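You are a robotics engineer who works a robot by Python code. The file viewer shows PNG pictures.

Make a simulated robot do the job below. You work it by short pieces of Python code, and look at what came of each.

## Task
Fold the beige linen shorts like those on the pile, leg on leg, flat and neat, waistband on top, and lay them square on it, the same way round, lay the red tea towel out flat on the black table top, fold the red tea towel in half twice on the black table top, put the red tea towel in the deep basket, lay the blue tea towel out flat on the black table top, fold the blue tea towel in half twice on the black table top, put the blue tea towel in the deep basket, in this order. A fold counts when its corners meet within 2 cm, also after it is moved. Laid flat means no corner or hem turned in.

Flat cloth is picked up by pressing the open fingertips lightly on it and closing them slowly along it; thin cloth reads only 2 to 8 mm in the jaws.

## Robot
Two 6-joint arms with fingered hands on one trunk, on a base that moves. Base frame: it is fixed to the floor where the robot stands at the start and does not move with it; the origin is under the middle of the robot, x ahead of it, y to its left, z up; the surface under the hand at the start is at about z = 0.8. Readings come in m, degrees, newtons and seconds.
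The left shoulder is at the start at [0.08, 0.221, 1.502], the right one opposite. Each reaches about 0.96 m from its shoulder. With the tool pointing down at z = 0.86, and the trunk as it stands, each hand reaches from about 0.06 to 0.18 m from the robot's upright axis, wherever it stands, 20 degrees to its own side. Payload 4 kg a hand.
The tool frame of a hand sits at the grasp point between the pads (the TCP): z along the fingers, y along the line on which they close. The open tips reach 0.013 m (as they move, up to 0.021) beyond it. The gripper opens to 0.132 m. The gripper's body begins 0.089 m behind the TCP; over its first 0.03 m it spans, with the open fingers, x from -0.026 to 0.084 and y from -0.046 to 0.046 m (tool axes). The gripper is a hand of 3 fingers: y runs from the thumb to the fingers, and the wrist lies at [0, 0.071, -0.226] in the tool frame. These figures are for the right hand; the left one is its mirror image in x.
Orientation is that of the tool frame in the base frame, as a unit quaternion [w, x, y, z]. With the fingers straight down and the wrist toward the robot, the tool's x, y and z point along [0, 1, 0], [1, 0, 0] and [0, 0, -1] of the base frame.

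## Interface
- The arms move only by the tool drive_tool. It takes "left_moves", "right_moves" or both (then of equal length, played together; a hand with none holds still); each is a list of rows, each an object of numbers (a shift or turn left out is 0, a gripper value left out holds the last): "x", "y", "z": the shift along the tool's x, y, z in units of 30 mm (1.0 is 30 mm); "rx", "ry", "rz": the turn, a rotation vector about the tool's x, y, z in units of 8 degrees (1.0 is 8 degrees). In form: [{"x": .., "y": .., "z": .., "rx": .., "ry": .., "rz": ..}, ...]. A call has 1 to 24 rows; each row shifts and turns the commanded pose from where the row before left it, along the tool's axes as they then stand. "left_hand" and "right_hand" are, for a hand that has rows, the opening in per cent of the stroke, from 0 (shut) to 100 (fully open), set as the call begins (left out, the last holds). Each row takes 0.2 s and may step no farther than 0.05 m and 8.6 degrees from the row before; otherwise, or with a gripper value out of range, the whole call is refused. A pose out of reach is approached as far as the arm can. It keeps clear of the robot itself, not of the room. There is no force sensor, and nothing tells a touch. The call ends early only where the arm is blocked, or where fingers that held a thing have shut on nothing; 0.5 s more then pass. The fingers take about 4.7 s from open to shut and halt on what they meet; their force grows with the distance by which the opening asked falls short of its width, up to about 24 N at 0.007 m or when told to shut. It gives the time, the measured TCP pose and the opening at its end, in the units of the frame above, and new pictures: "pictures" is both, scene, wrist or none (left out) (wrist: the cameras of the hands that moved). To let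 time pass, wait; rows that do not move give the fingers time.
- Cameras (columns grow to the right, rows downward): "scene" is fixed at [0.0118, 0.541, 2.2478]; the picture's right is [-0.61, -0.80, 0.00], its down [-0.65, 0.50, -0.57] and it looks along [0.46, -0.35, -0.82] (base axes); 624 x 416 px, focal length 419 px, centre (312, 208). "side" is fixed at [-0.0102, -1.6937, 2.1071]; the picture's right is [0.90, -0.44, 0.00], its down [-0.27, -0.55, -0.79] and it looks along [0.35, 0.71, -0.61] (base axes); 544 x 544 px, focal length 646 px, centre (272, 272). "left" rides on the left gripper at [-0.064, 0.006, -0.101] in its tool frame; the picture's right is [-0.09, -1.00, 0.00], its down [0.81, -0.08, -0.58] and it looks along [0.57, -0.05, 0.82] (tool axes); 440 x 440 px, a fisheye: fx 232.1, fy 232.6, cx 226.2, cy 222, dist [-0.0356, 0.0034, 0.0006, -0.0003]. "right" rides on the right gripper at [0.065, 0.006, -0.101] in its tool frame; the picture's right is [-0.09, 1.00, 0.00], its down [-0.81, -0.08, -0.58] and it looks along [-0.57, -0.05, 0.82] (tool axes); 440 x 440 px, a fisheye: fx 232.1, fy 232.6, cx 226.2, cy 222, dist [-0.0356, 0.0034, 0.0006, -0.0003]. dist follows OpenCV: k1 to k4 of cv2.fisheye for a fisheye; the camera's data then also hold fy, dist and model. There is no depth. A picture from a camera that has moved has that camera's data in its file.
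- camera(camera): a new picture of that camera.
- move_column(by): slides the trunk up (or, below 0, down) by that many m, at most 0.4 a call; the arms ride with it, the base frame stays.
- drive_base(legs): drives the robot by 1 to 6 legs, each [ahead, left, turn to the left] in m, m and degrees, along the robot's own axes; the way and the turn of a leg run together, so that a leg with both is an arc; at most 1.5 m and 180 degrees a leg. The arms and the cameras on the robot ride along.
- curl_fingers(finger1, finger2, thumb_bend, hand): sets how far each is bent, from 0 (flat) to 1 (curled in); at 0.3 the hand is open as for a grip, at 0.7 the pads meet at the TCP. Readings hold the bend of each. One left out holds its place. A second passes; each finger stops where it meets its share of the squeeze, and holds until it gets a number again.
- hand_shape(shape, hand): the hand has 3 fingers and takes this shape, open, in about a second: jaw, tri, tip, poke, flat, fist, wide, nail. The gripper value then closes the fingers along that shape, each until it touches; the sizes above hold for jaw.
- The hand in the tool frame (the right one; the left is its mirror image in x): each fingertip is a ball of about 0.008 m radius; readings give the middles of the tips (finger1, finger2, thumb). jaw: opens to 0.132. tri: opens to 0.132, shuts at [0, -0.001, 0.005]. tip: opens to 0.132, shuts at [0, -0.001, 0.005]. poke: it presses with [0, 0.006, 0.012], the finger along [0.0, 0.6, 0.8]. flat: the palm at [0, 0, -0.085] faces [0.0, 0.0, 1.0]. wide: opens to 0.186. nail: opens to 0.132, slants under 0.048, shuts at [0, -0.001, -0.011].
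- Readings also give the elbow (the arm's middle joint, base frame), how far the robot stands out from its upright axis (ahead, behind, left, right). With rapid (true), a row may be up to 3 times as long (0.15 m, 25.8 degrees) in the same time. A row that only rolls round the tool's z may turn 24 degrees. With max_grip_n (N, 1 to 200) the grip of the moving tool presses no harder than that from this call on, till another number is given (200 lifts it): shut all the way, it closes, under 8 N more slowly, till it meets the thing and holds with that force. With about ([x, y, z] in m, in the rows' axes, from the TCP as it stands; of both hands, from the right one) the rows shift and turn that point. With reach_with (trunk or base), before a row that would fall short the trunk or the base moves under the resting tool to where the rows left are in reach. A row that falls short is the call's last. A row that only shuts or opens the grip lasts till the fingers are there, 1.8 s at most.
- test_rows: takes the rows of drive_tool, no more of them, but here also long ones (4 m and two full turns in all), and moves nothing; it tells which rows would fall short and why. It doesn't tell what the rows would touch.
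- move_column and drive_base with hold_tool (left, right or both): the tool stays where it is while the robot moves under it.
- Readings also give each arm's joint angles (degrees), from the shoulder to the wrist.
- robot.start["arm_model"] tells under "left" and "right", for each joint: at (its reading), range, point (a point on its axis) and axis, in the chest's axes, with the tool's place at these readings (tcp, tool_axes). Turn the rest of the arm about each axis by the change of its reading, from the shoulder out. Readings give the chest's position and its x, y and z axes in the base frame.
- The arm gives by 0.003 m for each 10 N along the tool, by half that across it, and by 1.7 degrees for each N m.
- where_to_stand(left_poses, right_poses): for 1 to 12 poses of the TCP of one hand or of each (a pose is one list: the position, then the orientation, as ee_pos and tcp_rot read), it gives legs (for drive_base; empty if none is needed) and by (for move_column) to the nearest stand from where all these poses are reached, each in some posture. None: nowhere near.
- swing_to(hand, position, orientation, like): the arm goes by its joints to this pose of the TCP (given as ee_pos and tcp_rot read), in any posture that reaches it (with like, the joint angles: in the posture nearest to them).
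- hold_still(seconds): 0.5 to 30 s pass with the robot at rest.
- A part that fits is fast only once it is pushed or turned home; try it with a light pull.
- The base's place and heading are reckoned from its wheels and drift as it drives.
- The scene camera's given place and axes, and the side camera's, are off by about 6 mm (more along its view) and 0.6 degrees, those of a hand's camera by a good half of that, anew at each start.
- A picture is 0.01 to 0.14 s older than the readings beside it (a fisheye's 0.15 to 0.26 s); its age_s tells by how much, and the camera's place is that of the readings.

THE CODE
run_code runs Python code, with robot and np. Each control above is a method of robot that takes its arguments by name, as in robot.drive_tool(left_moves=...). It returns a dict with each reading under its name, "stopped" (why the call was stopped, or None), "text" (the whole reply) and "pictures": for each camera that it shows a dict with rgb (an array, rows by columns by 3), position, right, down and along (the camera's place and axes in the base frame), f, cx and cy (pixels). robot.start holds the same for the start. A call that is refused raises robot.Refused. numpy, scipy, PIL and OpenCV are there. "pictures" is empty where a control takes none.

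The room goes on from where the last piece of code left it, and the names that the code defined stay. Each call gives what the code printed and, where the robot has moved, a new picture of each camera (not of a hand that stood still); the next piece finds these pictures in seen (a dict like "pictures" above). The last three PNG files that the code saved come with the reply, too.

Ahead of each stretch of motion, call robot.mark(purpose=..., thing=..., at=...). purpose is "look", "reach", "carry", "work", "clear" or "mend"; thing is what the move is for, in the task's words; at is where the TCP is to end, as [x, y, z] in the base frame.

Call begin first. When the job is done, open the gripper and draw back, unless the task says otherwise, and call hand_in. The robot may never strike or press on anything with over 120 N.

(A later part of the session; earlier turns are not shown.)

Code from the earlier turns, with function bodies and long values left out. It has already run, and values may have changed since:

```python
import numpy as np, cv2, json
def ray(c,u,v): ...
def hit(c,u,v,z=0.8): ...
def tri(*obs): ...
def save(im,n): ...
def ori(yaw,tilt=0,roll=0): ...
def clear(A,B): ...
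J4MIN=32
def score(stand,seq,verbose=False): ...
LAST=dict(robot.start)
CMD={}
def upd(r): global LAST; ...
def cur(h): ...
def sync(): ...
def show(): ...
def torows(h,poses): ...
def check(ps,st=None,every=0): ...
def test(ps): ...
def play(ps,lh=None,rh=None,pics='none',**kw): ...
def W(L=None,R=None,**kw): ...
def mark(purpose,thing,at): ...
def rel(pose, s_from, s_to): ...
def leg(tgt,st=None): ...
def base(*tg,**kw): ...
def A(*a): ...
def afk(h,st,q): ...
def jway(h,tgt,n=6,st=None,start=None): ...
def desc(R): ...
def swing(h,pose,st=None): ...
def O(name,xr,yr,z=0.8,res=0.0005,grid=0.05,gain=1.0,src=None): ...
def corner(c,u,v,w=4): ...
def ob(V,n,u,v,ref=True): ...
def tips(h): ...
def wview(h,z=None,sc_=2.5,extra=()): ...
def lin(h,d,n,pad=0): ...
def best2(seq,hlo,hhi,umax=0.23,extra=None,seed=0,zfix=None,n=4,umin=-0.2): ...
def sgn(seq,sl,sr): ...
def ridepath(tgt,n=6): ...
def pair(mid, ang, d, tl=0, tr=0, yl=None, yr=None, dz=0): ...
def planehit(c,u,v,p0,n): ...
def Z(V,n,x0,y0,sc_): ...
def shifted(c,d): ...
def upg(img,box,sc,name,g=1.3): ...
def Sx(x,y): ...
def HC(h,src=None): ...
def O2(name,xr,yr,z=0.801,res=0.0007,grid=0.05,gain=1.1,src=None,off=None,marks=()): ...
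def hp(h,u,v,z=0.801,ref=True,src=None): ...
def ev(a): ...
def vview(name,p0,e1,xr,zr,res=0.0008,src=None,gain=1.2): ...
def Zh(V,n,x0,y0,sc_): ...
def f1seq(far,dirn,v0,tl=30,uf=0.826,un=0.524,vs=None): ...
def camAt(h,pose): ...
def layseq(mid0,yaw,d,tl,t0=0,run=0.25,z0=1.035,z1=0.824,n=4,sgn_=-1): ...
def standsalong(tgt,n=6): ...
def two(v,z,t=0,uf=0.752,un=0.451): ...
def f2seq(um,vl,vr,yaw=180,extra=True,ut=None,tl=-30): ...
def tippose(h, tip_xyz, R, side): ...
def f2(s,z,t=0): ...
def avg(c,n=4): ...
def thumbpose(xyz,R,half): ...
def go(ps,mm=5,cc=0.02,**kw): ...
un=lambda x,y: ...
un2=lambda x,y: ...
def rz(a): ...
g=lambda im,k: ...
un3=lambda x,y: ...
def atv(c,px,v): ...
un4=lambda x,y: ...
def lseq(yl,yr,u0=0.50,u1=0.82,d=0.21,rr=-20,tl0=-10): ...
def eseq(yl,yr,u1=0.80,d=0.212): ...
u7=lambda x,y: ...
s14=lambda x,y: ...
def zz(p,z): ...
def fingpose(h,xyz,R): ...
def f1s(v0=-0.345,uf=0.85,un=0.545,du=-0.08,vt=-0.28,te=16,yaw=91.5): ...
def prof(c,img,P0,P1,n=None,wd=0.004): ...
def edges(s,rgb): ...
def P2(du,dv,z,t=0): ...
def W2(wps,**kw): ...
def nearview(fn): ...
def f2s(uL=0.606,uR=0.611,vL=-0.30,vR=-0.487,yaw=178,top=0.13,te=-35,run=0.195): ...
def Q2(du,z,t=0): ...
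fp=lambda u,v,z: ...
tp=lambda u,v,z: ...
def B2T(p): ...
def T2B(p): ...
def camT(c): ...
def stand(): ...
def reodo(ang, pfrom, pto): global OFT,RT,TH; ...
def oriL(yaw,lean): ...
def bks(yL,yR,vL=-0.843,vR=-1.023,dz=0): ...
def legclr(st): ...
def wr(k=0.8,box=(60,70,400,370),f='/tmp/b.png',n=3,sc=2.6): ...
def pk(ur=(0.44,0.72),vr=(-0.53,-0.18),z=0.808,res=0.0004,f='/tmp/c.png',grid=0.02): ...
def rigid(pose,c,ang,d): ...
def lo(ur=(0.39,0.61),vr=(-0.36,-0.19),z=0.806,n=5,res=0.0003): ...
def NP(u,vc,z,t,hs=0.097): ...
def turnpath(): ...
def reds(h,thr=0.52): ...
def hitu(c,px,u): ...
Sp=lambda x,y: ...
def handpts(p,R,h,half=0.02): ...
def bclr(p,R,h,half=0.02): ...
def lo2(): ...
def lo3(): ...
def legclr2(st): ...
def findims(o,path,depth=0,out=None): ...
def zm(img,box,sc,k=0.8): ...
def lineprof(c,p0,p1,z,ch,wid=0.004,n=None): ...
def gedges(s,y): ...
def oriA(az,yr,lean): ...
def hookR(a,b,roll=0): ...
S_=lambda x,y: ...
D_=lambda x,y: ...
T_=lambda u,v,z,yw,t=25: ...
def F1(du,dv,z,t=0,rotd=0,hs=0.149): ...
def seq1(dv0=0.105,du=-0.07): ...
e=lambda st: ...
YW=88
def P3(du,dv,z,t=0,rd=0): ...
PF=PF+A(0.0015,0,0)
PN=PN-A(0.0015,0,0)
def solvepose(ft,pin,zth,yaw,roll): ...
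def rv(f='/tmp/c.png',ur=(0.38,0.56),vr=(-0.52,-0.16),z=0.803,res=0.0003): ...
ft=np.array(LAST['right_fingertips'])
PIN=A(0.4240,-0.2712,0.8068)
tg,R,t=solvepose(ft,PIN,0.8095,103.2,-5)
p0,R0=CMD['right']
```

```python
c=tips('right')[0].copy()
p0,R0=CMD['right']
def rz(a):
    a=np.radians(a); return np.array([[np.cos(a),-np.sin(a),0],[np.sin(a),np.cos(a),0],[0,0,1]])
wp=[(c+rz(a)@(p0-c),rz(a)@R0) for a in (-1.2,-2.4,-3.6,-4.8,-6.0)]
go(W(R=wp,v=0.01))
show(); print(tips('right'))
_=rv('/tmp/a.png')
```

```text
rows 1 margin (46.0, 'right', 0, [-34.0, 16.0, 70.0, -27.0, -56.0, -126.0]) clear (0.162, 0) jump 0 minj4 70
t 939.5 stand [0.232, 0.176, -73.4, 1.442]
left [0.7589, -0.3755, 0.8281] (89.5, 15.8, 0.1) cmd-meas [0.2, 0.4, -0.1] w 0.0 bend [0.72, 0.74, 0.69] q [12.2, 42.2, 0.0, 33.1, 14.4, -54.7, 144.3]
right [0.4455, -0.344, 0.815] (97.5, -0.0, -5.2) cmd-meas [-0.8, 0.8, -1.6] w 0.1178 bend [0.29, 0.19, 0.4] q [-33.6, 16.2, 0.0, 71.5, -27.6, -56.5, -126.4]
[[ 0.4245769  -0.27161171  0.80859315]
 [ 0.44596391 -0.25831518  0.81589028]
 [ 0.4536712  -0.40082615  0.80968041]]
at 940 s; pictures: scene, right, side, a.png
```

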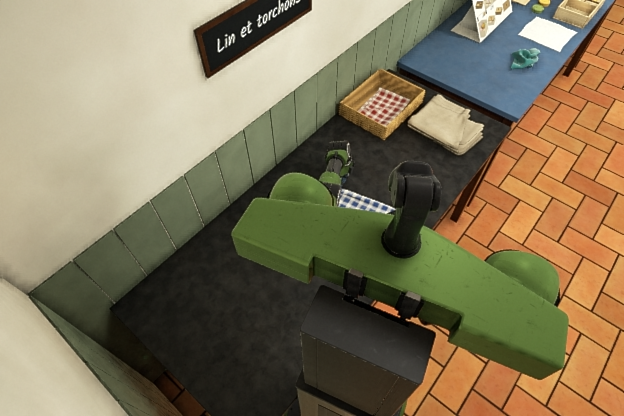

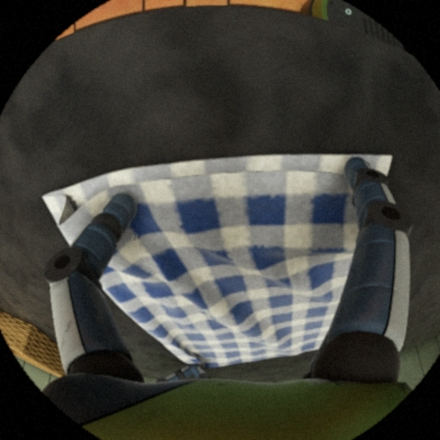

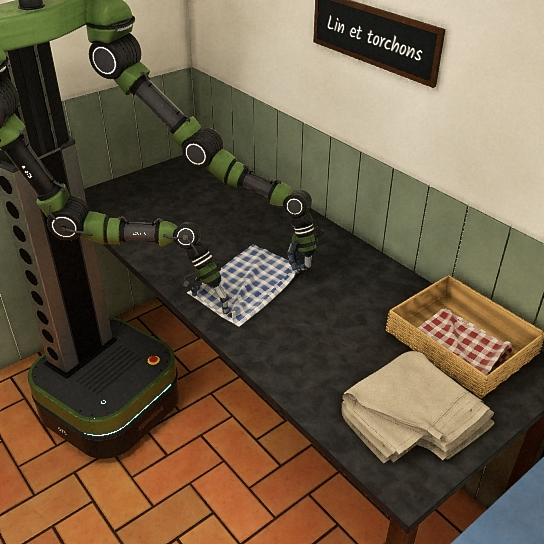

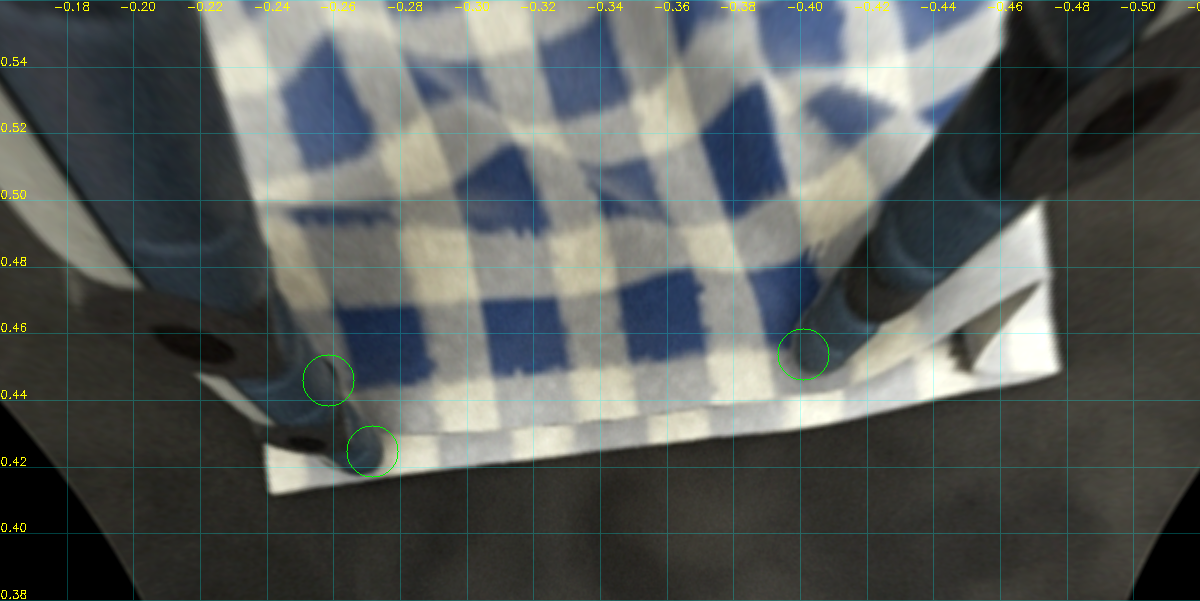

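```python
V1={'right':avg('right',3)}
c1=HC('right',V1)
p0,R0=CMD['right']
mark('mend',"blue tea towel's first fold",A(0.42,-0.43,0.85))
go(W(R=[(p0+A(0,0,0.010),R0),(A(0.425,-0.375,0.855),ori(85,3,-3))],v=0.015))
seen['right']=avg('right',3); c2=HC('right')
show()
save(np.hstack([zm(V1['right']['rgb'],(20,150,180,290),5,0.8),zm(seen['right']['rgb'],(60,150,220,290),5,0.8)]),'/tmp/b.png')
_=rv('/tmp/c.png',ur=(0.38,0.80),vr=(-0.54,-0.14),res=0.0005)
seen['side']=avg('side',3)
save(O2('side',(0.36,0.86),(-0.55,-0.10),z=0.804,res=0.0006,grid=0.05),'/tmp/a.png')
```

```text
rows 6 margin (45.3, 'right', 0, [-34.0, 16.0, 72.0, -27.0, -57.0, -127.0]) clear (0.154, 2) jump 4 minj4 72
t 941.2 stand [0.232, 0.176, -73.4, 1.442]
left [0.7589, -0.3757, 0.828] (89.5, 15.8, 0.1) cmd-meas [0.1, 0.6, 0.0] w 0.0 bend [0.72, 0.74, 0.69] q [12.2, 42.1, 0.0, 33.3, 14.4, -54.8, 144.4]
right [0.4248, -0.3758, 0.8543] (85.0, 3.0, -3.1) cmd-meas [0.2, 0.8, 0.7] w 0.1184 bend [0.3, 0.19, 0.39] q [-30.3, 20.1, 0.0, 73.1, -28.8, -68.9, -122.2]
at 941 s; pictures: scene, right, side, b.png, c.png, a.png
```

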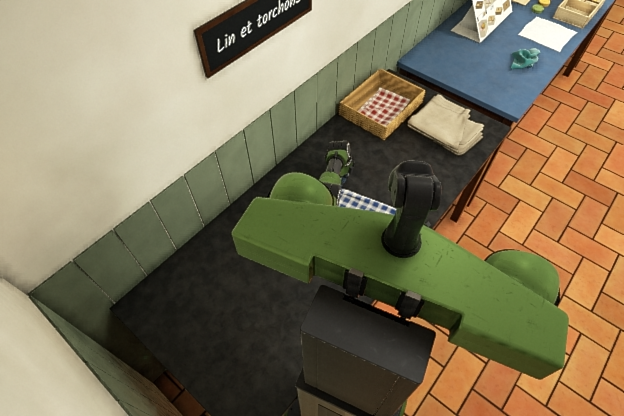

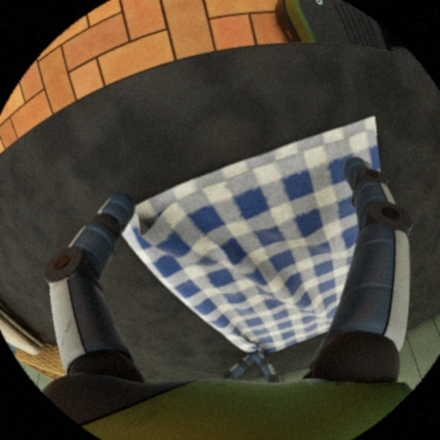

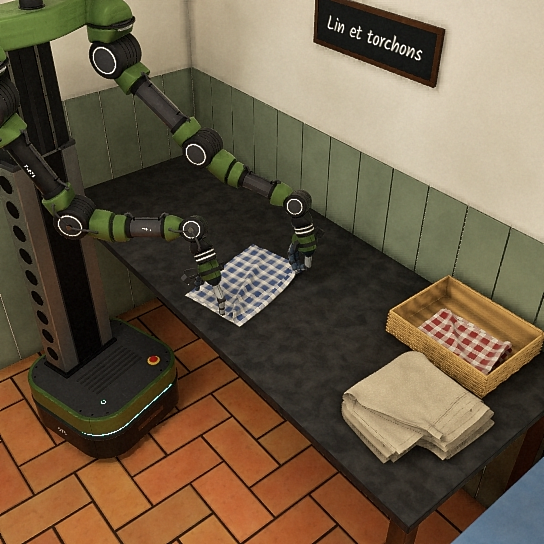

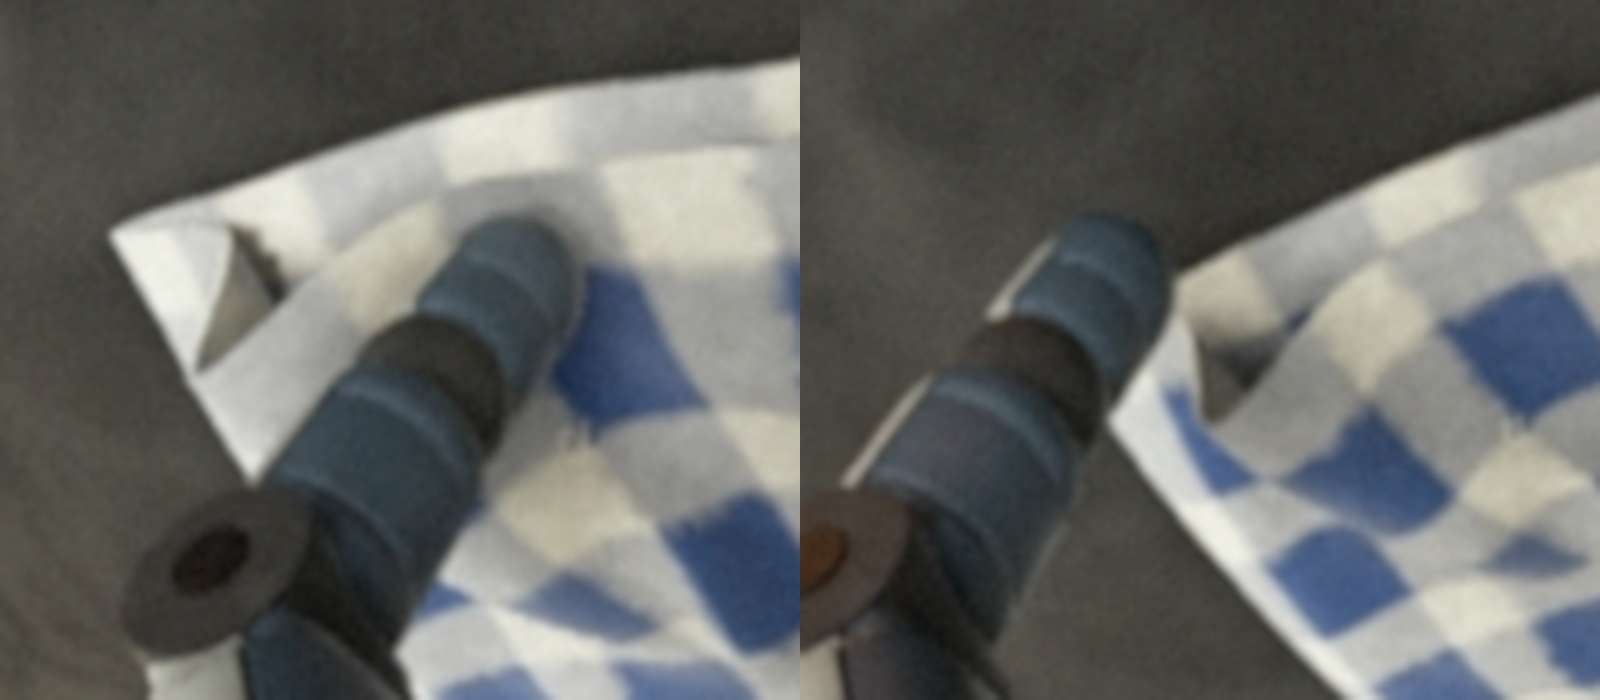

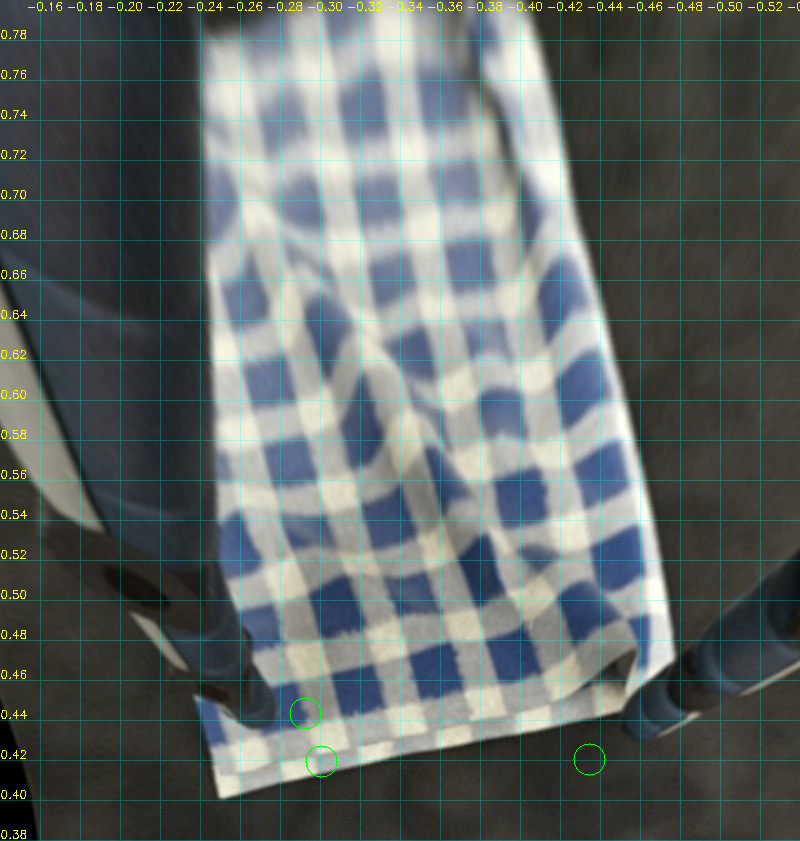

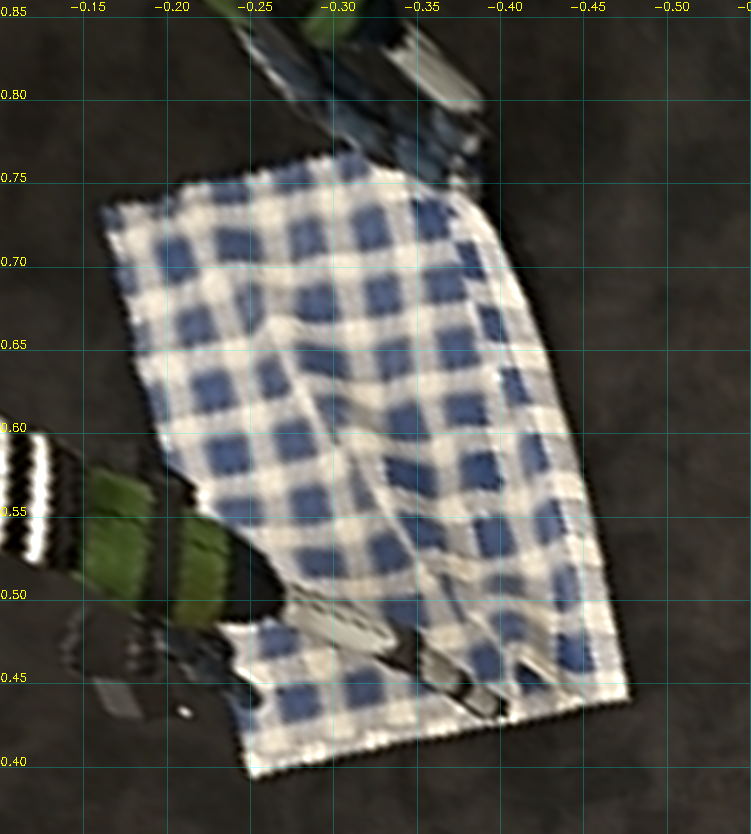

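```python
print(PF,PN,YW)
for tl in (28,40,55):
    R=ori(22,tl)
    ps=W(R=[(A(0.41,-0.43,0.86),ori(55,15)),thumbpose((0.415,-0.445,0.825),R,0.009),thumbpose((0.47,-0.43,0.812),R,0.009),thumbpose((0.48,-0.48,0.83),R,0.009),thumbpose((0.48,-0.48,1.06),R,0.009)],v=0.04)
    print(tl,check(ps))
```

```text
[ 0.827 -0.203  0.   ] [ 0.527 -0.196  0.   ] 88
rows 20 margin (-19.8, 'right', 12, [-21.0, 54.0, -6.0, -12.0, -71.0, -71.0]) clear (0.165, 0) jump 22 minj4 -6
28 (-19.8, 0.165, np.float64(21.92962368486843))
rows 20 margin (-17.0, 'right', 12, [-17.0, 52.0, -3.0, 0.0, -66.0, -79.0]) clear (0.165, 0) jump 21 minj4 -3
40 (-17.0, 0.165, np.float64(21.43665892619162))
rows 22 margin (-22.7, 'right', 14, [-12.0, 50.0, -9.0, 17.0, -63.0, -92.0]) clear (0.165, 0) jump 20 minj4 -9
55 (-22.7, 0.165, np.float64(20.438959061668104))
at 941 s; pictures: none, as the robot has not moved
```

```python
J4MIN
Lc=CMD['left']
def seqS(tl=28,v0=-0.19):
    R=ori(22,tl); s=[]
    for xyz in((0.415,-0.45,0.825),(0.47,-0.43,0.812),(0.48,-0.485,0.83)):
        s.append((Lc,thumbpose(xyz,R,0.009)))
    R2=ori(2,tl)
    s.append(((A(0.765,-0.30,0.95),ori(90,5)),(A(0.465,-0.36,0.95),ori(12,tl))))
    s.append(((A(0.77,v0,1.06),ori(90,0)),(A(0.465,v0,1.06),R2)))
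    s.append(((A(0.77,v0-0.155,0.952),ori(90,8)),(A(0.465,v0-0.155,0.952),R2)))
    s.append(((A(0.77,v0-0.266,0.828),ori(90,16)),(A(0.465,v0-0.266,0.828),R2)))
    return s
for tl in (28,40):
    sq=seqS(tl)
    for lo,hi in((-80,-66),(-66,-45)):
        b=best2(sq,lo,hi,0.235,extra=sgn(sq,1,-1),n=2); print(tl,b)
    score(b[0],sq,True)
sq=seqS(30)
for st in((0.232,0.10,-73.4,1.442),(0.232,0.06,-73.4,1.442),(0.232,0.08,-65,1.442)):
    print(st,score(st,sq,True))
```

```text
28 ((0.224, -0.063, -73.3, 1.58), -7.0)
28 ((0.235, -0.039, -66.0, 1.56), -11.0)
{'left': [16.0, 15.0, 56.0, 19.0, -54.0, 131.0], 'right': [-26.0, 7.0, 67.0, -10.0, -80.0, -59.0]} clr 0.239
{'left': [16.0, 15.0, 56.0, 19.0, -54.0, 131.0], 'right': [-33.0, 14.0, 55.0, -10.0, -76.0, -52.0]} clr 0.186
{'left': [16.0, 15.0, 56.0, 19.0, -54.0, 131.0], 'right': [-28.0, 21.0, 48.0, -10.0, -75.0, -57.0]} clr 0.206
{'left': [29.0, -2.0, 98.0, 28.0, -75.0, 125.0], 'right': [-41.0, 1.0, 94.0, -7.0, -105.0, -38.0]} clr 0.183
{'left': [48.0, -8.0, 122.0, 38.0, -97.0, 118.0], 'right': [-68.0, -2.0, 116.0, -0.0, -126.0, -0.0]} clr 0.045
{'left': [23.0, 4.0, 91.0, 23.0, -74.0, 131.0], 'right': [-44.0, -0.0, 96.0, -5.0, -106.0, -25.0]} clr 0.148
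{'left': [11.0, 36.0, 21.0, 21.0, -39.0, 130.0], 'right': [-30.0, 13.0, 59.0, -7.0, -81.0, -36.0]} clr 0.196
40 ((0.23, -0.058, -73.2, 1.578), 3.4)
40 ((0.235, -0.043, -67.2, 1.552), 0.8)
{'left': [18.0, 13.0, 60.0, 18.0, -57.0, 131.0], 'right': [-21.0, 4.0, 69.0, 0.0, -74.0, -68.0]} clr 0.277
{'left': [18.0, 13.0, 60.0, 18.0, -57.0, 131.0], 'right': [-29.0, 10.0, 60.0, 0.0, -70.0, -60.0]} clr 0.220
{'left': [18.0, 13.0, 60.0, 18.0, -57.0, 131.0], 'right': [-24.0, 17.0, 53.0, 0.0, -70.0, -65.0]} clr 0.220
{'left': [31.0, -3.0, 100.0, 28.0, -76.0, 125.0], 'right': [-38.0, -4.0, 99.0, 0.0, -95.0, -41.0]} clr 0.215
{'left': [51.0, -8.0, 123.0, 38.0, -99.0, 118.0], 'right': [-69.0, -9.0, 122.0, -0.0, -113.0, 0.0]} clr 0.055
{'left': [25.0, 3.0, 94.0, 24.0, -76.0, 131.0], 'right': [-42.0, -7.0, 102.0, 0.0, -95.0, -27.0]} clr 0.178
{'left': [13.0, 30.0, 34.0, 19.0, -46.0, 133.0], 'right': [-28.0, 7.0, 65.0, 0.0, -72.0, -41.0]} clr 0.234
{'left': [16.0, 26.0, 60.0, 14.0, -67.0, 143.0], 'right': [-21.0, 26.0, 61.0, -9.0, -89.0, -74.0]} clr 0.259
{'left': [16.0, 26.0, 60.0, 14.0, -67.0, 143.0], 'right': [-27.0, 31.0, 50.0, -9.0, -85.0, -67.0]} clr 0.203
{'left': [16.0, 26.0, 60.0, 14.0, -67.0, 143.0], 'right': [-24.0, 43.0, 31.0, -9.0, -77.0, -69.0]} clr 0.219
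{'left': [25.0, 12.0, 100.0, 22.0, -85.0, 142.0], 'right': [-32.0, 19.0, 90.0, -9.0, -115.0, -57.0]} clr 0.225
{'left': [39.0, 8.0, 126.0, 33.0, -106.0, 141.0], 'right': [-51.0, 13.0, 120.0, -6.0, -141.0, -29.0]} clr 0.132
{'left': [21.0, 19.0, 91.0, 19.0, -84.0, 145.0], 'right': [-34.0, 17.0, 94.0, -7.0, -118.0, -45.0]} clr 0.190
{'left': [13.0, 51.0, 14.0, 16.0, -46.0, 141.0], 'right': [-25.0, 30.0, 53.0, -7.0, -89.0, -50.0]} clr 0.207
(0.232, 0.1, -73.4, 1.442) -26.230922218749498
{'left': [19.0, 20.0, 70.0, 14.0, -71.0, 142.0], 'right': [-24.0, 20.0, 70.0, -9.0, -92.0, -72.0]} clr 0.253
{'left': [19.0, 20.0, 70.0, 14.0, -71.0, 142.0], 'right': [-30.0, 24.0, 60.0, -9.0, -89.0, -65.0]} clr 0.197
{'left': [19.0, 20.0, 70.0, 14.0, -71.0, 142.0], 'right': [-26.0, 34.0, 48.0, -9.0, -85.0, -68.0]} clr 0.219
{'left': [29.0, 8.0, 106.0, 24.0, -88.0, 139.0], 'right': [-35.0, 15.0, 96.0, -8.0, -117.0, -53.0]} clr 0.217
{'left': [45.0, 5.0, 129.0, 36.0, -109.0, 138.0], 'right': [-57.0, 11.0, 122.0, -5.0, -142.0, -22.0]} clr 0.106
{'left': [24.0, 14.0, 98.0, 20.0, -87.0, 143.0], 'right': [-38.0, 13.0, 99.0, -7.0, -120.0, -41.0]} clr 0.182
{'left': [15.0, 35.0, 45.0, 14.0, -60.0, 144.0], 'right': [-28.0, 24.0, 63.0, -7.0, -93.0, -47.0]} clr 0.193
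(0.232, 0.06, -73.4, 1.442) -27.35362657963489
{'left': [7.0, 28.0, 56.0, 14.0, -65.0, 144.0], 'right': [-14.0, 16.0, 75.0, -9.0, -94.0, -74.0]} clr 0.261
{'left': [7.0, 28.0, 56.0, 14.0, -65.0, 144.0], 'right': [-20.0, 20.0, 66.0, -9.0, -91.0, -67.0]} clr 0.205
{'left': [7.0, 28.0, 56.0, 14.0, -65.0, 144.0], 'right': [-17.0, 29.0, 56.0, -9.0, -88.0, -70.0]} clr 0.219
{'left': [16.0, 14.0, 98.0, 22.0, -84.0, 143.0], 'right': [-26.0, 12.0, 100.0, -9.0, -118.0, -55.0]} clr 0.227
{'left': [29.0, 9.0, 124.0, 32.0, -105.0, 142.0], 'right': [-48.0, 8.0, 126.0, -5.0, -143.0, -23.0]} clr 0.141
{'left': [12.0, 21.0, 88.0, 18.0, -83.0, 145.0], 'right': [-28.0, 10.0, 104.0, -7.0, -121.0, -42.0]} clr 0.193
{'left': [4.0, 52.0, 8.0, 16.0, -46.0, 142.0], 'right': [-18.0, 20.0, 69.0, -7.0, -95.0, -49.0]} clr 0.208
(0.232, 0.08, -65, 1.442) -28.491019343402826
at 941 s; pictures: none, as the robot has not moved
```

```python
def seqS(tl=30,th=45,v0=-0.28):
    R=ori(22,tl); s=[]
    for xyz in((0.415,-0.45,0.825),(0.47,-0.43,0.812),(0.48,-0.485,0.83)):
        s.append((Lc,thumbpose(xyz,R,0.009)))
    R2=ori(2,th)
    s.append(((A(0.765,-0.33,0.95),ori(90,5)),(A(0.465,-0.39,0.95),ori(12,(tl+th)/2))))
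    s.append(((A(0.77,v0,1.06),ori(90,0)),(A(0.465,v0,1.06),R2)))
    s.append(((A(0.77,v0-0.155,0.952),ori(90,8)),(A(0.465,v0-0.155,0.952),R2)))
    s.append(((A(0.77,v0-0.266,0.828),ori(90,16)),(A(0.465,v0-0.266,0.828),ori(2,tl))))
    return s
sq=seqS(33,48)
print(best2(sq,-80,-66,0.235,extra=sgn(sq,1,-1),n=2))
print(best2(sq,-80,-66,0.235,extra=sgn(sq,1,-1),n=2,zfix=1.442))
for st in((0.232,-0.04,-73.4,1.442),(0.232,-0.08,-73.4,1.50)):
    print(st,score(st,sq,True))
```

```text
((0.234, -0.142, -72.7, 1.554), 12.8)
((0.072, -0.129, -76.1, 1.442), -0.6)
{'left': [26.0, 7.0, 87.0, 16.0, -77.0, 135.0], 'right': [-31.0, 7.0, 87.0, -6.0, -96.0, -65.0]} clr 0.242
{'left': [26.0, 7.0, 87.0, 16.0, -77.0, 135.0], 'right': [-37.0, 12.0, 78.0, -6.0, -94.0, -58.0]} clr 0.188
{'left': [26.0, 7.0, 87.0, 16.0, -77.0, 135.0], 'right': [-33.0, 19.0, 71.0, -6.0, -93.0, -63.0]} clr 0.218
{'left': [36.0, 1.0, 114.0, 27.0, -92.0, 134.0], 'right': [-39.0, 5.0, 108.0, 1.0, -112.0, -46.0]} clr 0.213
{'left': [46.0, 5.0, 130.0, 37.0, -109.0, 138.0], 'right': [-55.0, -1.0, 132.0, 4.0, -123.0, -19.0]} clr 0.099
{'left': [25.0, 13.0, 99.0, 20.0, -88.0, 142.0], 'right': [-33.0, 3.0, 107.0, 6.0, -104.0, -41.0]} clr 0.213
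{'left': [15.0, 33.0, 49.0, 14.0, -62.0, 144.0], 'right': [-28.0, 21.0, 67.0, -5.0, -92.0, -48.0]} clr 0.202
(0.232, -0.04, -73.4, 1.442) -7.974472122906889
{'left': [30.0, 3.0, 82.0, 18.0, -70.0, 129.0], 'right': [-35.0, 4.0, 81.0, -6.0, -88.0, -60.0]} clr 0.229
{'left': [30.0, 3.0, 82.0, 18.0, -70.0, 129.0], 'right': [-42.0, 10.0, 71.0, -5.0, -85.0, -53.0]} clr 0.180
{'left': [30.0, 3.0, 82.0, 18.0, -70.0, 129.0], 'right': [-37.0, 16.0, 65.0, -6.0, -85.0, -58.0]} clr 0.209
{'left': [42.0, -5.0, 110.0, 29.0, -86.0, 125.0], 'right': [-44.0, -0.0, 103.0, 1.0, -102.0, -41.0]} clr 0.189
{'left': [53.0, -3.0, 127.0, 38.0, -104.0, 127.0], 'right': [-62.0, -7.0, 127.0, 2.0, -112.0, -13.0]} clr 0.084
{'left': [29.0, 7.0, 98.0, 22.0, -82.0, 136.0], 'right': [-38.0, -2.0, 103.0, 5.0, -95.0, -37.0]} clr 0.208
{'left': [18.0, 29.0, 45.0, 16.0, -55.0, 139.0], 'right': [-31.0, 18.0, 61.0, -5.0, -84.0, -44.0]} clr 0.200
(0.232, -0.08, -73.4, 1.5) 3.1002088078955126
at 941 s; pictures: none, as the robot has not moved
```

```python
ST=(0.232,0.06,-73.4,1.442)
RS=ori(24,30)
app=thumbpose((0.408,-0.455,0.842),RS,0.009)
pre=rel(app,ST,stand())
print(pre[0])
mark('mend',"blue tea towel's first fold",app[0])
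go(W(R=[(A(0.415,-0.355,0.862),ori(55,17)),pre],v=0.03))
upd(robot.curl_fingers(finger1=0.28,finger2=0.28,thumb_bend=0.70,hand='right'))
Lk=CMD['left']
base(ST[:3],hold_tool='left')
show(); print(tips('right'))
seen['right']=avg('right',3); c3=HC('right')
wr()
_=rv('/tmp/c.png',ur=(0.38,0.62),vr=(-0.54,-0.22),res=0.0004)
```

```text
[ 0.41377376 -0.33665778  0.8499641 ]
rows 11 margin (20.2, 'right', 10, [-23.0, 20.0, 73.0, -9.0, -95.0, -75.0]) clear (0.16, 0) jump 6 minj4 68
legs [[0.111, -0.0336, -0.0]] -> [0.231, 0.057, -73.6, 1.442]
t 948.3 stand [0.231, 0.057, -73.6, 1.442]
left [0.7581, -0.3742, 0.8291] (89.4, 16.0, -0.2) cmd-meas [0.0, 0.0, 0.0] w 0.0 bend [0.72, 0.74, 0.69] q [18.5, 19.2, 0.0, 71.5, 14.4, -71.2, 141.9]
right [0.4125, -0.4532, 0.8498] (24.2, 29.9, 0.0) cmd-meas [0.0, 0.0, 0.0] w 0.071 bend [0.28, 0.28, 0.7] q [-22.8, 19.5, 0.0, 73.5, -9.8, -95.6, -75.5]
[[ 0.46962329 -0.41388164  0.88348533]
 [ 0.47938814 -0.43624471  0.88411859]
 [ 0.4077671  -0.45512821  0.8418853 ]]
at 948 s; pictures: scene, right, side, b.png, c.png
```

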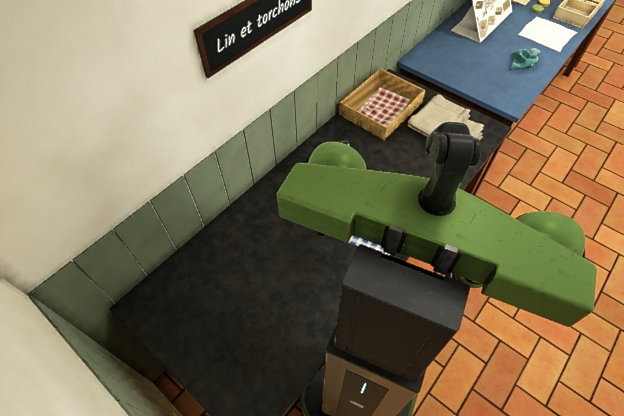

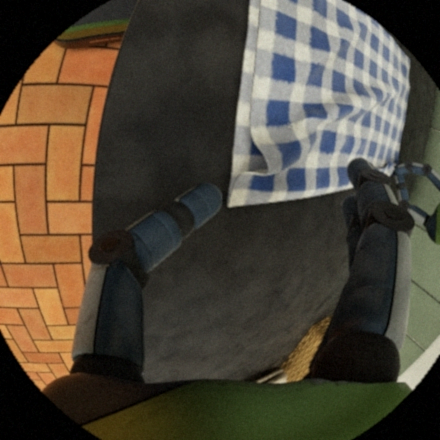

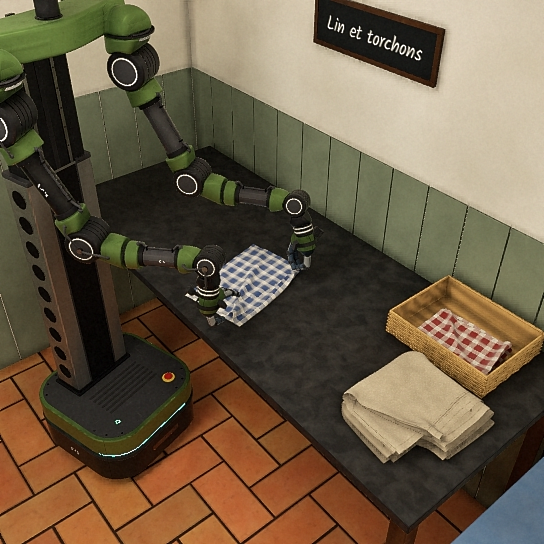

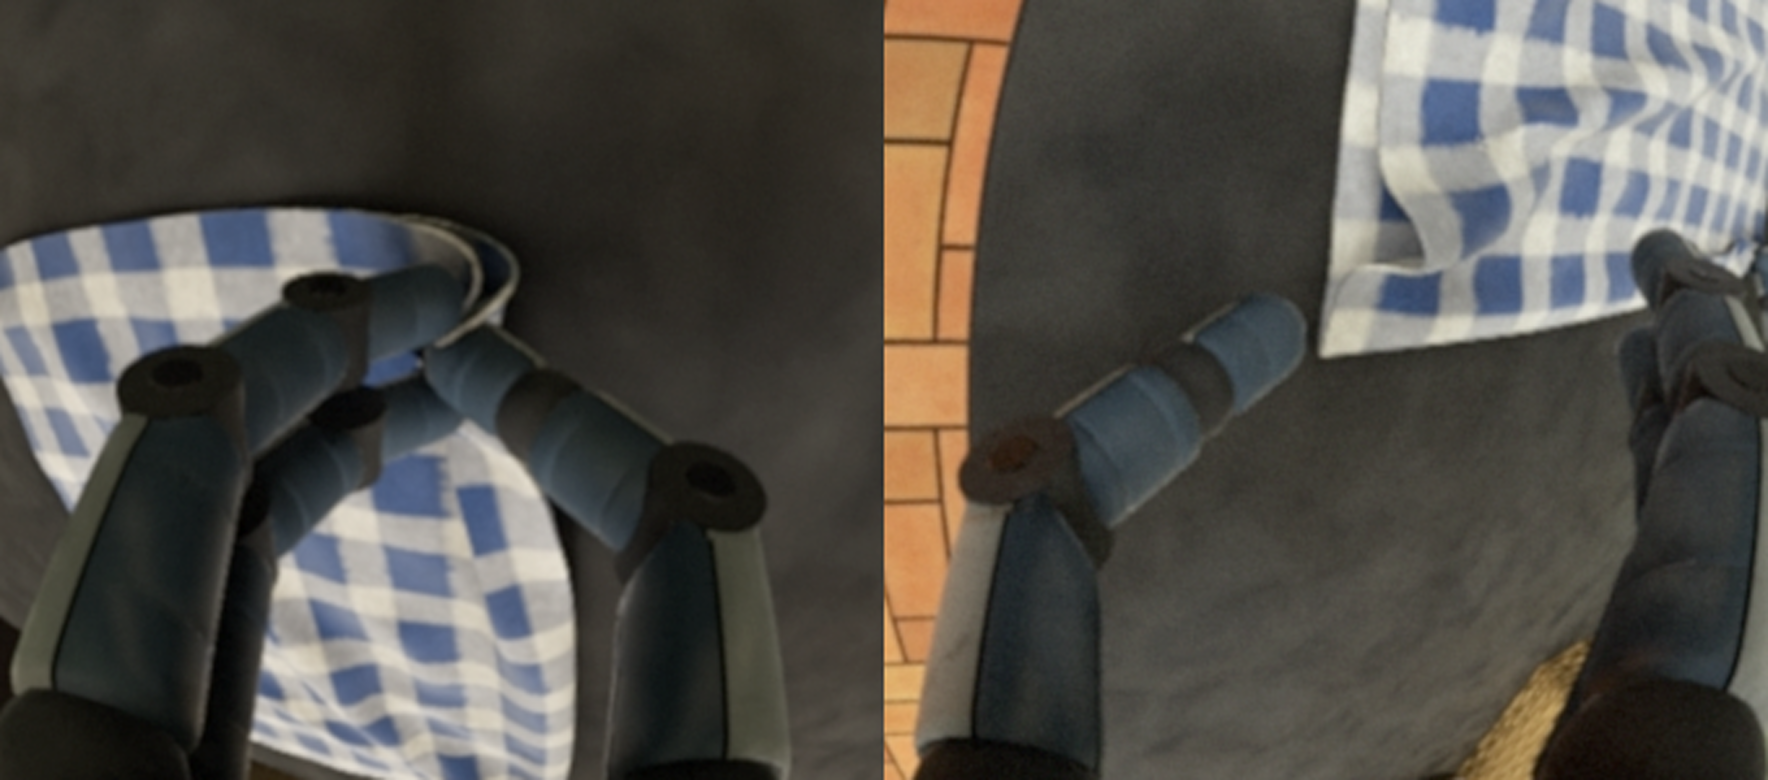

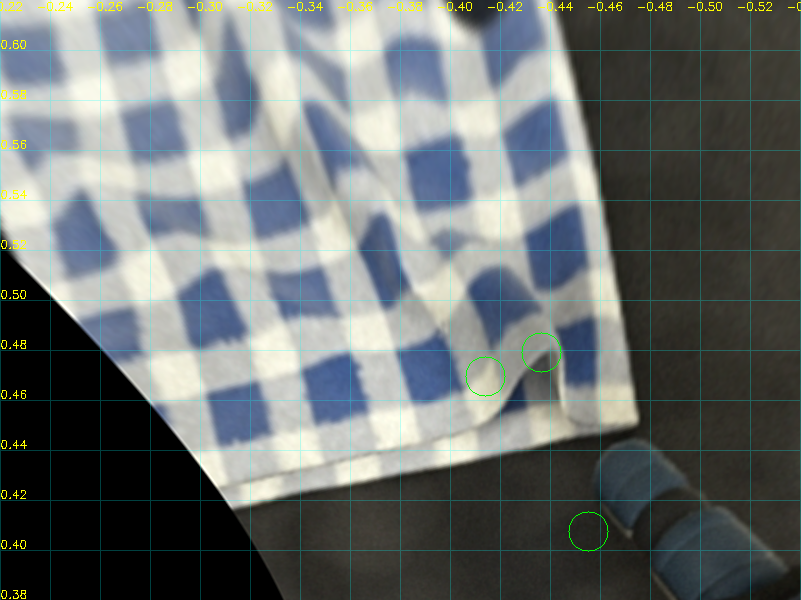

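```python
print(tri((c2,142,234),(c3,268,173)))
for z in(0.81,0.815,0.82,0.825,0.83): print(z,np.round(hit(c3,268,173,z),4),np.round(hit(c2,142,234,z),4))
save(zm(seen['right']['rgb'],(190,110,330,230),8,0.8),'/tmp/b.png')
```

```text
(array([ 0.44714342, -0.4355598 ,  0.83889354]), [0.0003, 0.0003])
0.81 [ 0.4747 -0.4409  0.81  ] [ 0.4697 -0.4527  0.81  ]
0.815 [ 0.4699 -0.44    0.815 ] [ 0.4658 -0.4498  0.815 ]
0.82 [ 0.465 -0.439  0.82 ] [ 0.462  -0.4468  0.82  ]
0.825 [ 0.4602 -0.4381  0.825 ] [ 0.4581 -0.4439  0.825 ]
0.83 [ 0.4554 -0.4371  0.83  ] [ 0.4543 -0.441   0.83  ]
at 948 s; pictures: b.png
```

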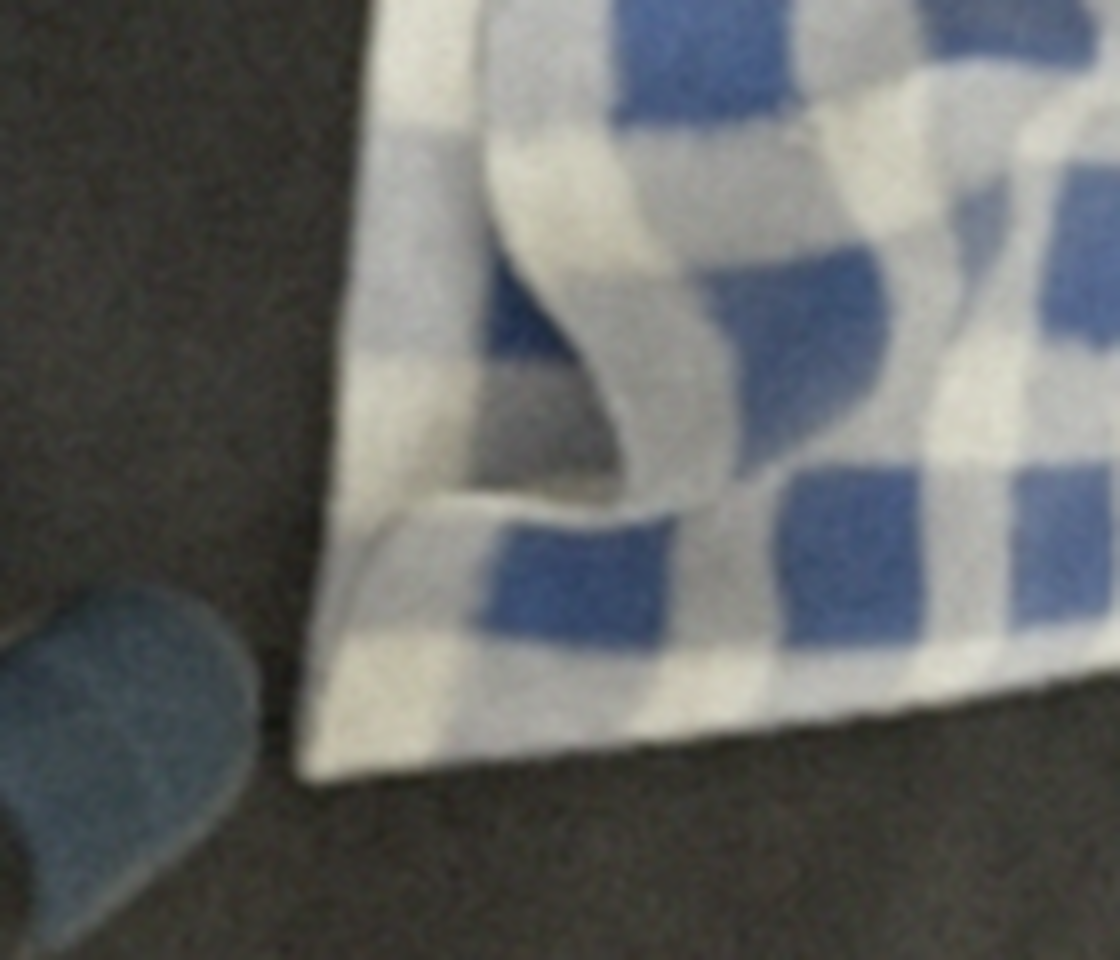

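```python
p,R=cur('right')
def onx(px,py,x):
    o,d=ray(c3,px,py) if isinstance(ray(c3,px,py),tuple) else (c3['position'],ray(c3,px,py))
    o=R.T@(np.array(o)-p); d=R.T@np.array(d); t=(x-o[0])/d[0]; return o+t*d
for x in(0.008,0.011,0.014): print(x,np.round(onx(109,245,x),4),np.round(R@(onx(109,245,x)-A(x,-0.009,0.004)),4))
print(np.round(onx(208,199,0),4))
print('lower rim of knuckle',np.round(onx(112,230,0.011),4),np.round(onx(90,250,0.011),4))
```

```text
0.008 [ 0.008  -0.0464 -0.0385] [-0.0489 -0.022   0.0182]
0.011 [ 0.011  -0.0434 -0.0422] [-0.0482 -0.0217  0.0229]
0.014 [ 0.014  -0.0404 -0.0458] [-0.0474 -0.0213  0.0275]
[ 0.     -0.0083  0.0054]
lower rim of knuckle [ 0.011  -0.0463 -0.0322] [ 0.011  -0.052  -0.0448]
at 948 s; pictures: none, as the robot has not moved
```

```python
RS=ori(24,37)
TP=lambda u,v,z,yaw=24,t=37,r=0: thumbpose((u,v,z),ori(yaw,t,r),0.009)
mark('mend',"blue tea towel's first fold",TP(0.478,-0.420,0.812)[0])
go(W(R=[TP(0.420,-0.446,0.820),TP(0.440,-0.4375,0.8135),TP(0.478,-0.421,0.8125)],v=0.012))
show(); print(tips('right'))
_=rv('/tmp/c.png',ur=(0.38,0.62),vr=(-0.54,-0.22),res=0.0004)
save(zm(seen['right']['rgb'],(130,90,350,290),5,0.8),'/tmp/b.png')
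```

```text
rows 10 margin (21.3, 'right', 0, [-23.0, 19.0, 72.0, -8.0, -94.0, -75.0]) clear (0.209, 9) jump 3 minj4 62
t 950.8 stand [0.231, 0.057, -73.6, 1.442]
left [0.7583, -0.3749, 0.8288] (89.4, 16.1, -0.2) cmd-meas [-0.2, 0.7, 0.3] w 0.0 bend [0.72, 0.74, 0.69] q [18.5, 19.3, 0.0, 71.4, 14.4, -71.2, 141.9]
right [0.4823, -0.4192, 0.8209] (23.9, 37.0, 0.1) cmd-meas [0.0, 0.2, 0.2] w 0.071 bend [0.28, 0.28, 0.7] q [-28.2, 22.6, 0.0, 62.8, -2.8, -86.3, -68.9]
[[ 0.53534852 -0.38210369  0.86275508]
 [ 0.54493189 -0.40454635  0.86334347]
 [ 0.47849177 -0.420715    0.81241121]]
at 951 s; pictures: scene, right, side, c.png, b.png
```

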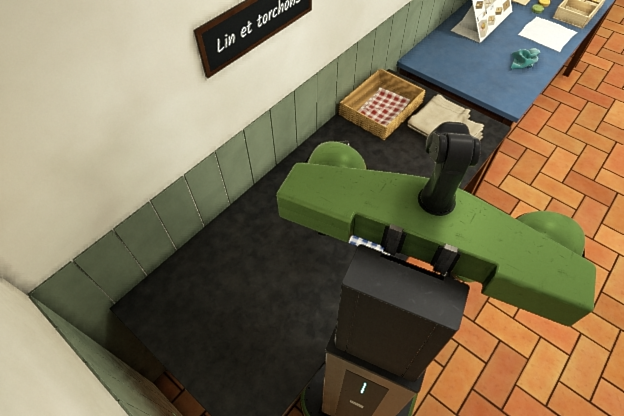

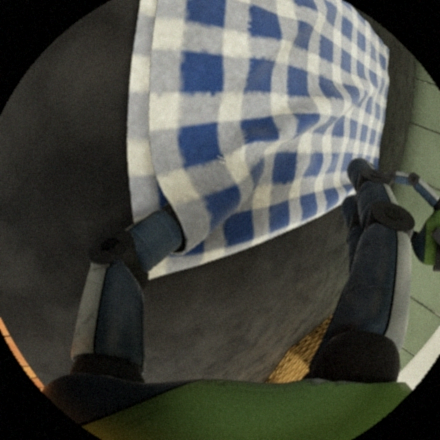

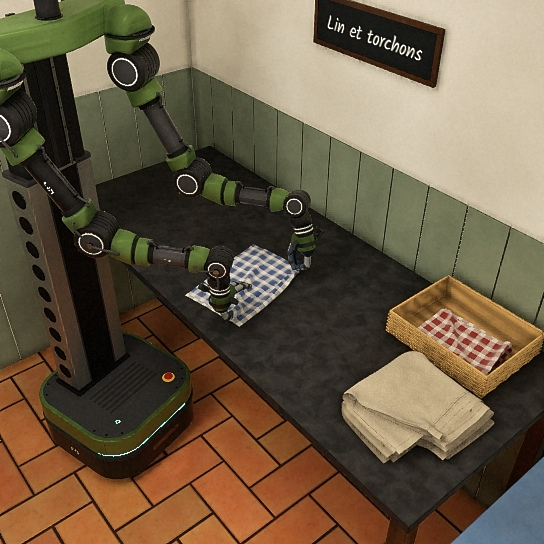

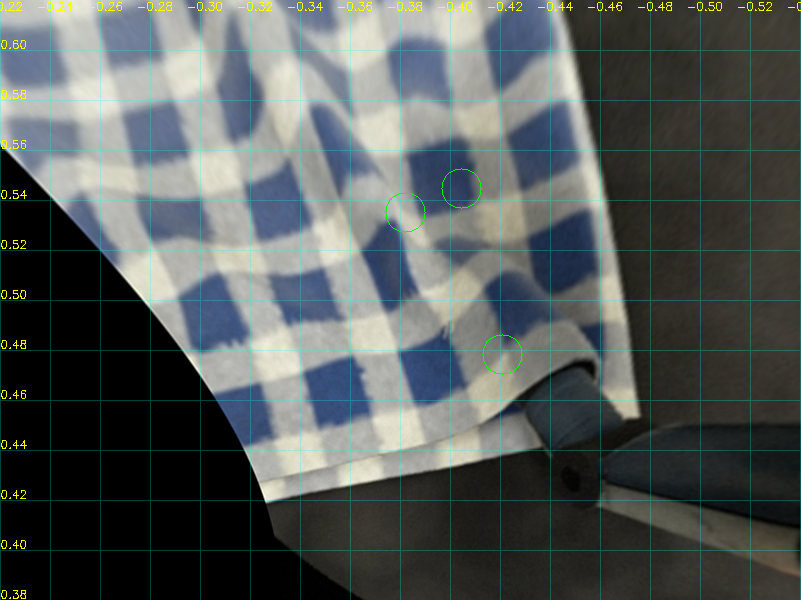

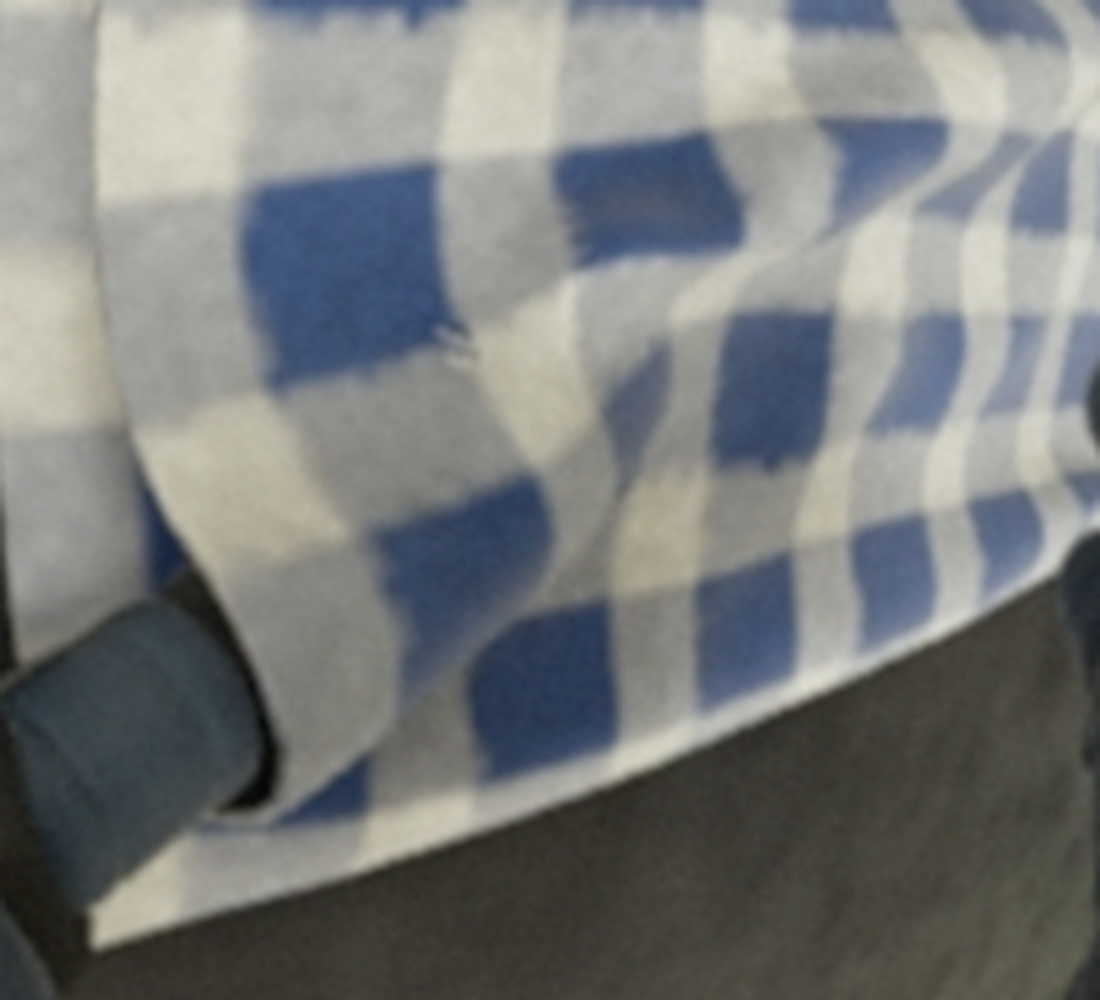

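```python
go(W(R=[TP(0.481,-0.421,0.832,22),TP(0.484,-0.428,0.843,20)],v=0.012))
show(); print(tips('right'))
_=rv('/tmp/c.png',ur=(0.38,0.62),vr=(-0.54,-0.22),res=0.0004)
save(zm(seen['right']['rgb'],(110,60,370,300),4,0.8),'/tmp/b.png')
seen['side']=avg('side',3); save(zm(seen['side']['rgb'],(170,225,320,340),7,0.8),'/tmp/a.png')
```

```text
rows 5 margin (24.2, 'right', 4, [-29.0, 23.0, 67.0, -2.0, -91.0, -65.0]) clear (0.203, 4) jump 2 minj4 63
t 952.2 stand [0.231, 0.057, -73.6, 1.442]
left [0.7584, -0.375, 0.8287] (89.4, 16.1, -0.2) cmd-meas [-0.3, 0.8, 0.4] w 0.0 bend [0.72, 0.74, 0.69] q [18.5, 19.3, 0.0, 71.4, 14.4, -71.2, 141.9]
right [0.4885, -0.4262, 0.8511] (20.2, 36.8, 0.2) cmd-meas [-0.0, -0.1, 0.5] w 0.071 bend [0.28, 0.28, 0.7] q [-28.5, 22.7, 0.0, 67.8, -2.9, -91.8, -65.2]
[[ 0.54399365 -0.39262224  0.89275105]
 [ 0.5521169  -0.41563502  0.89328475]
 [ 0.48456034 -0.42745432  0.84262683]]
at 952 s; pictures: scene, right, side, c.png, b.png, a.png
```

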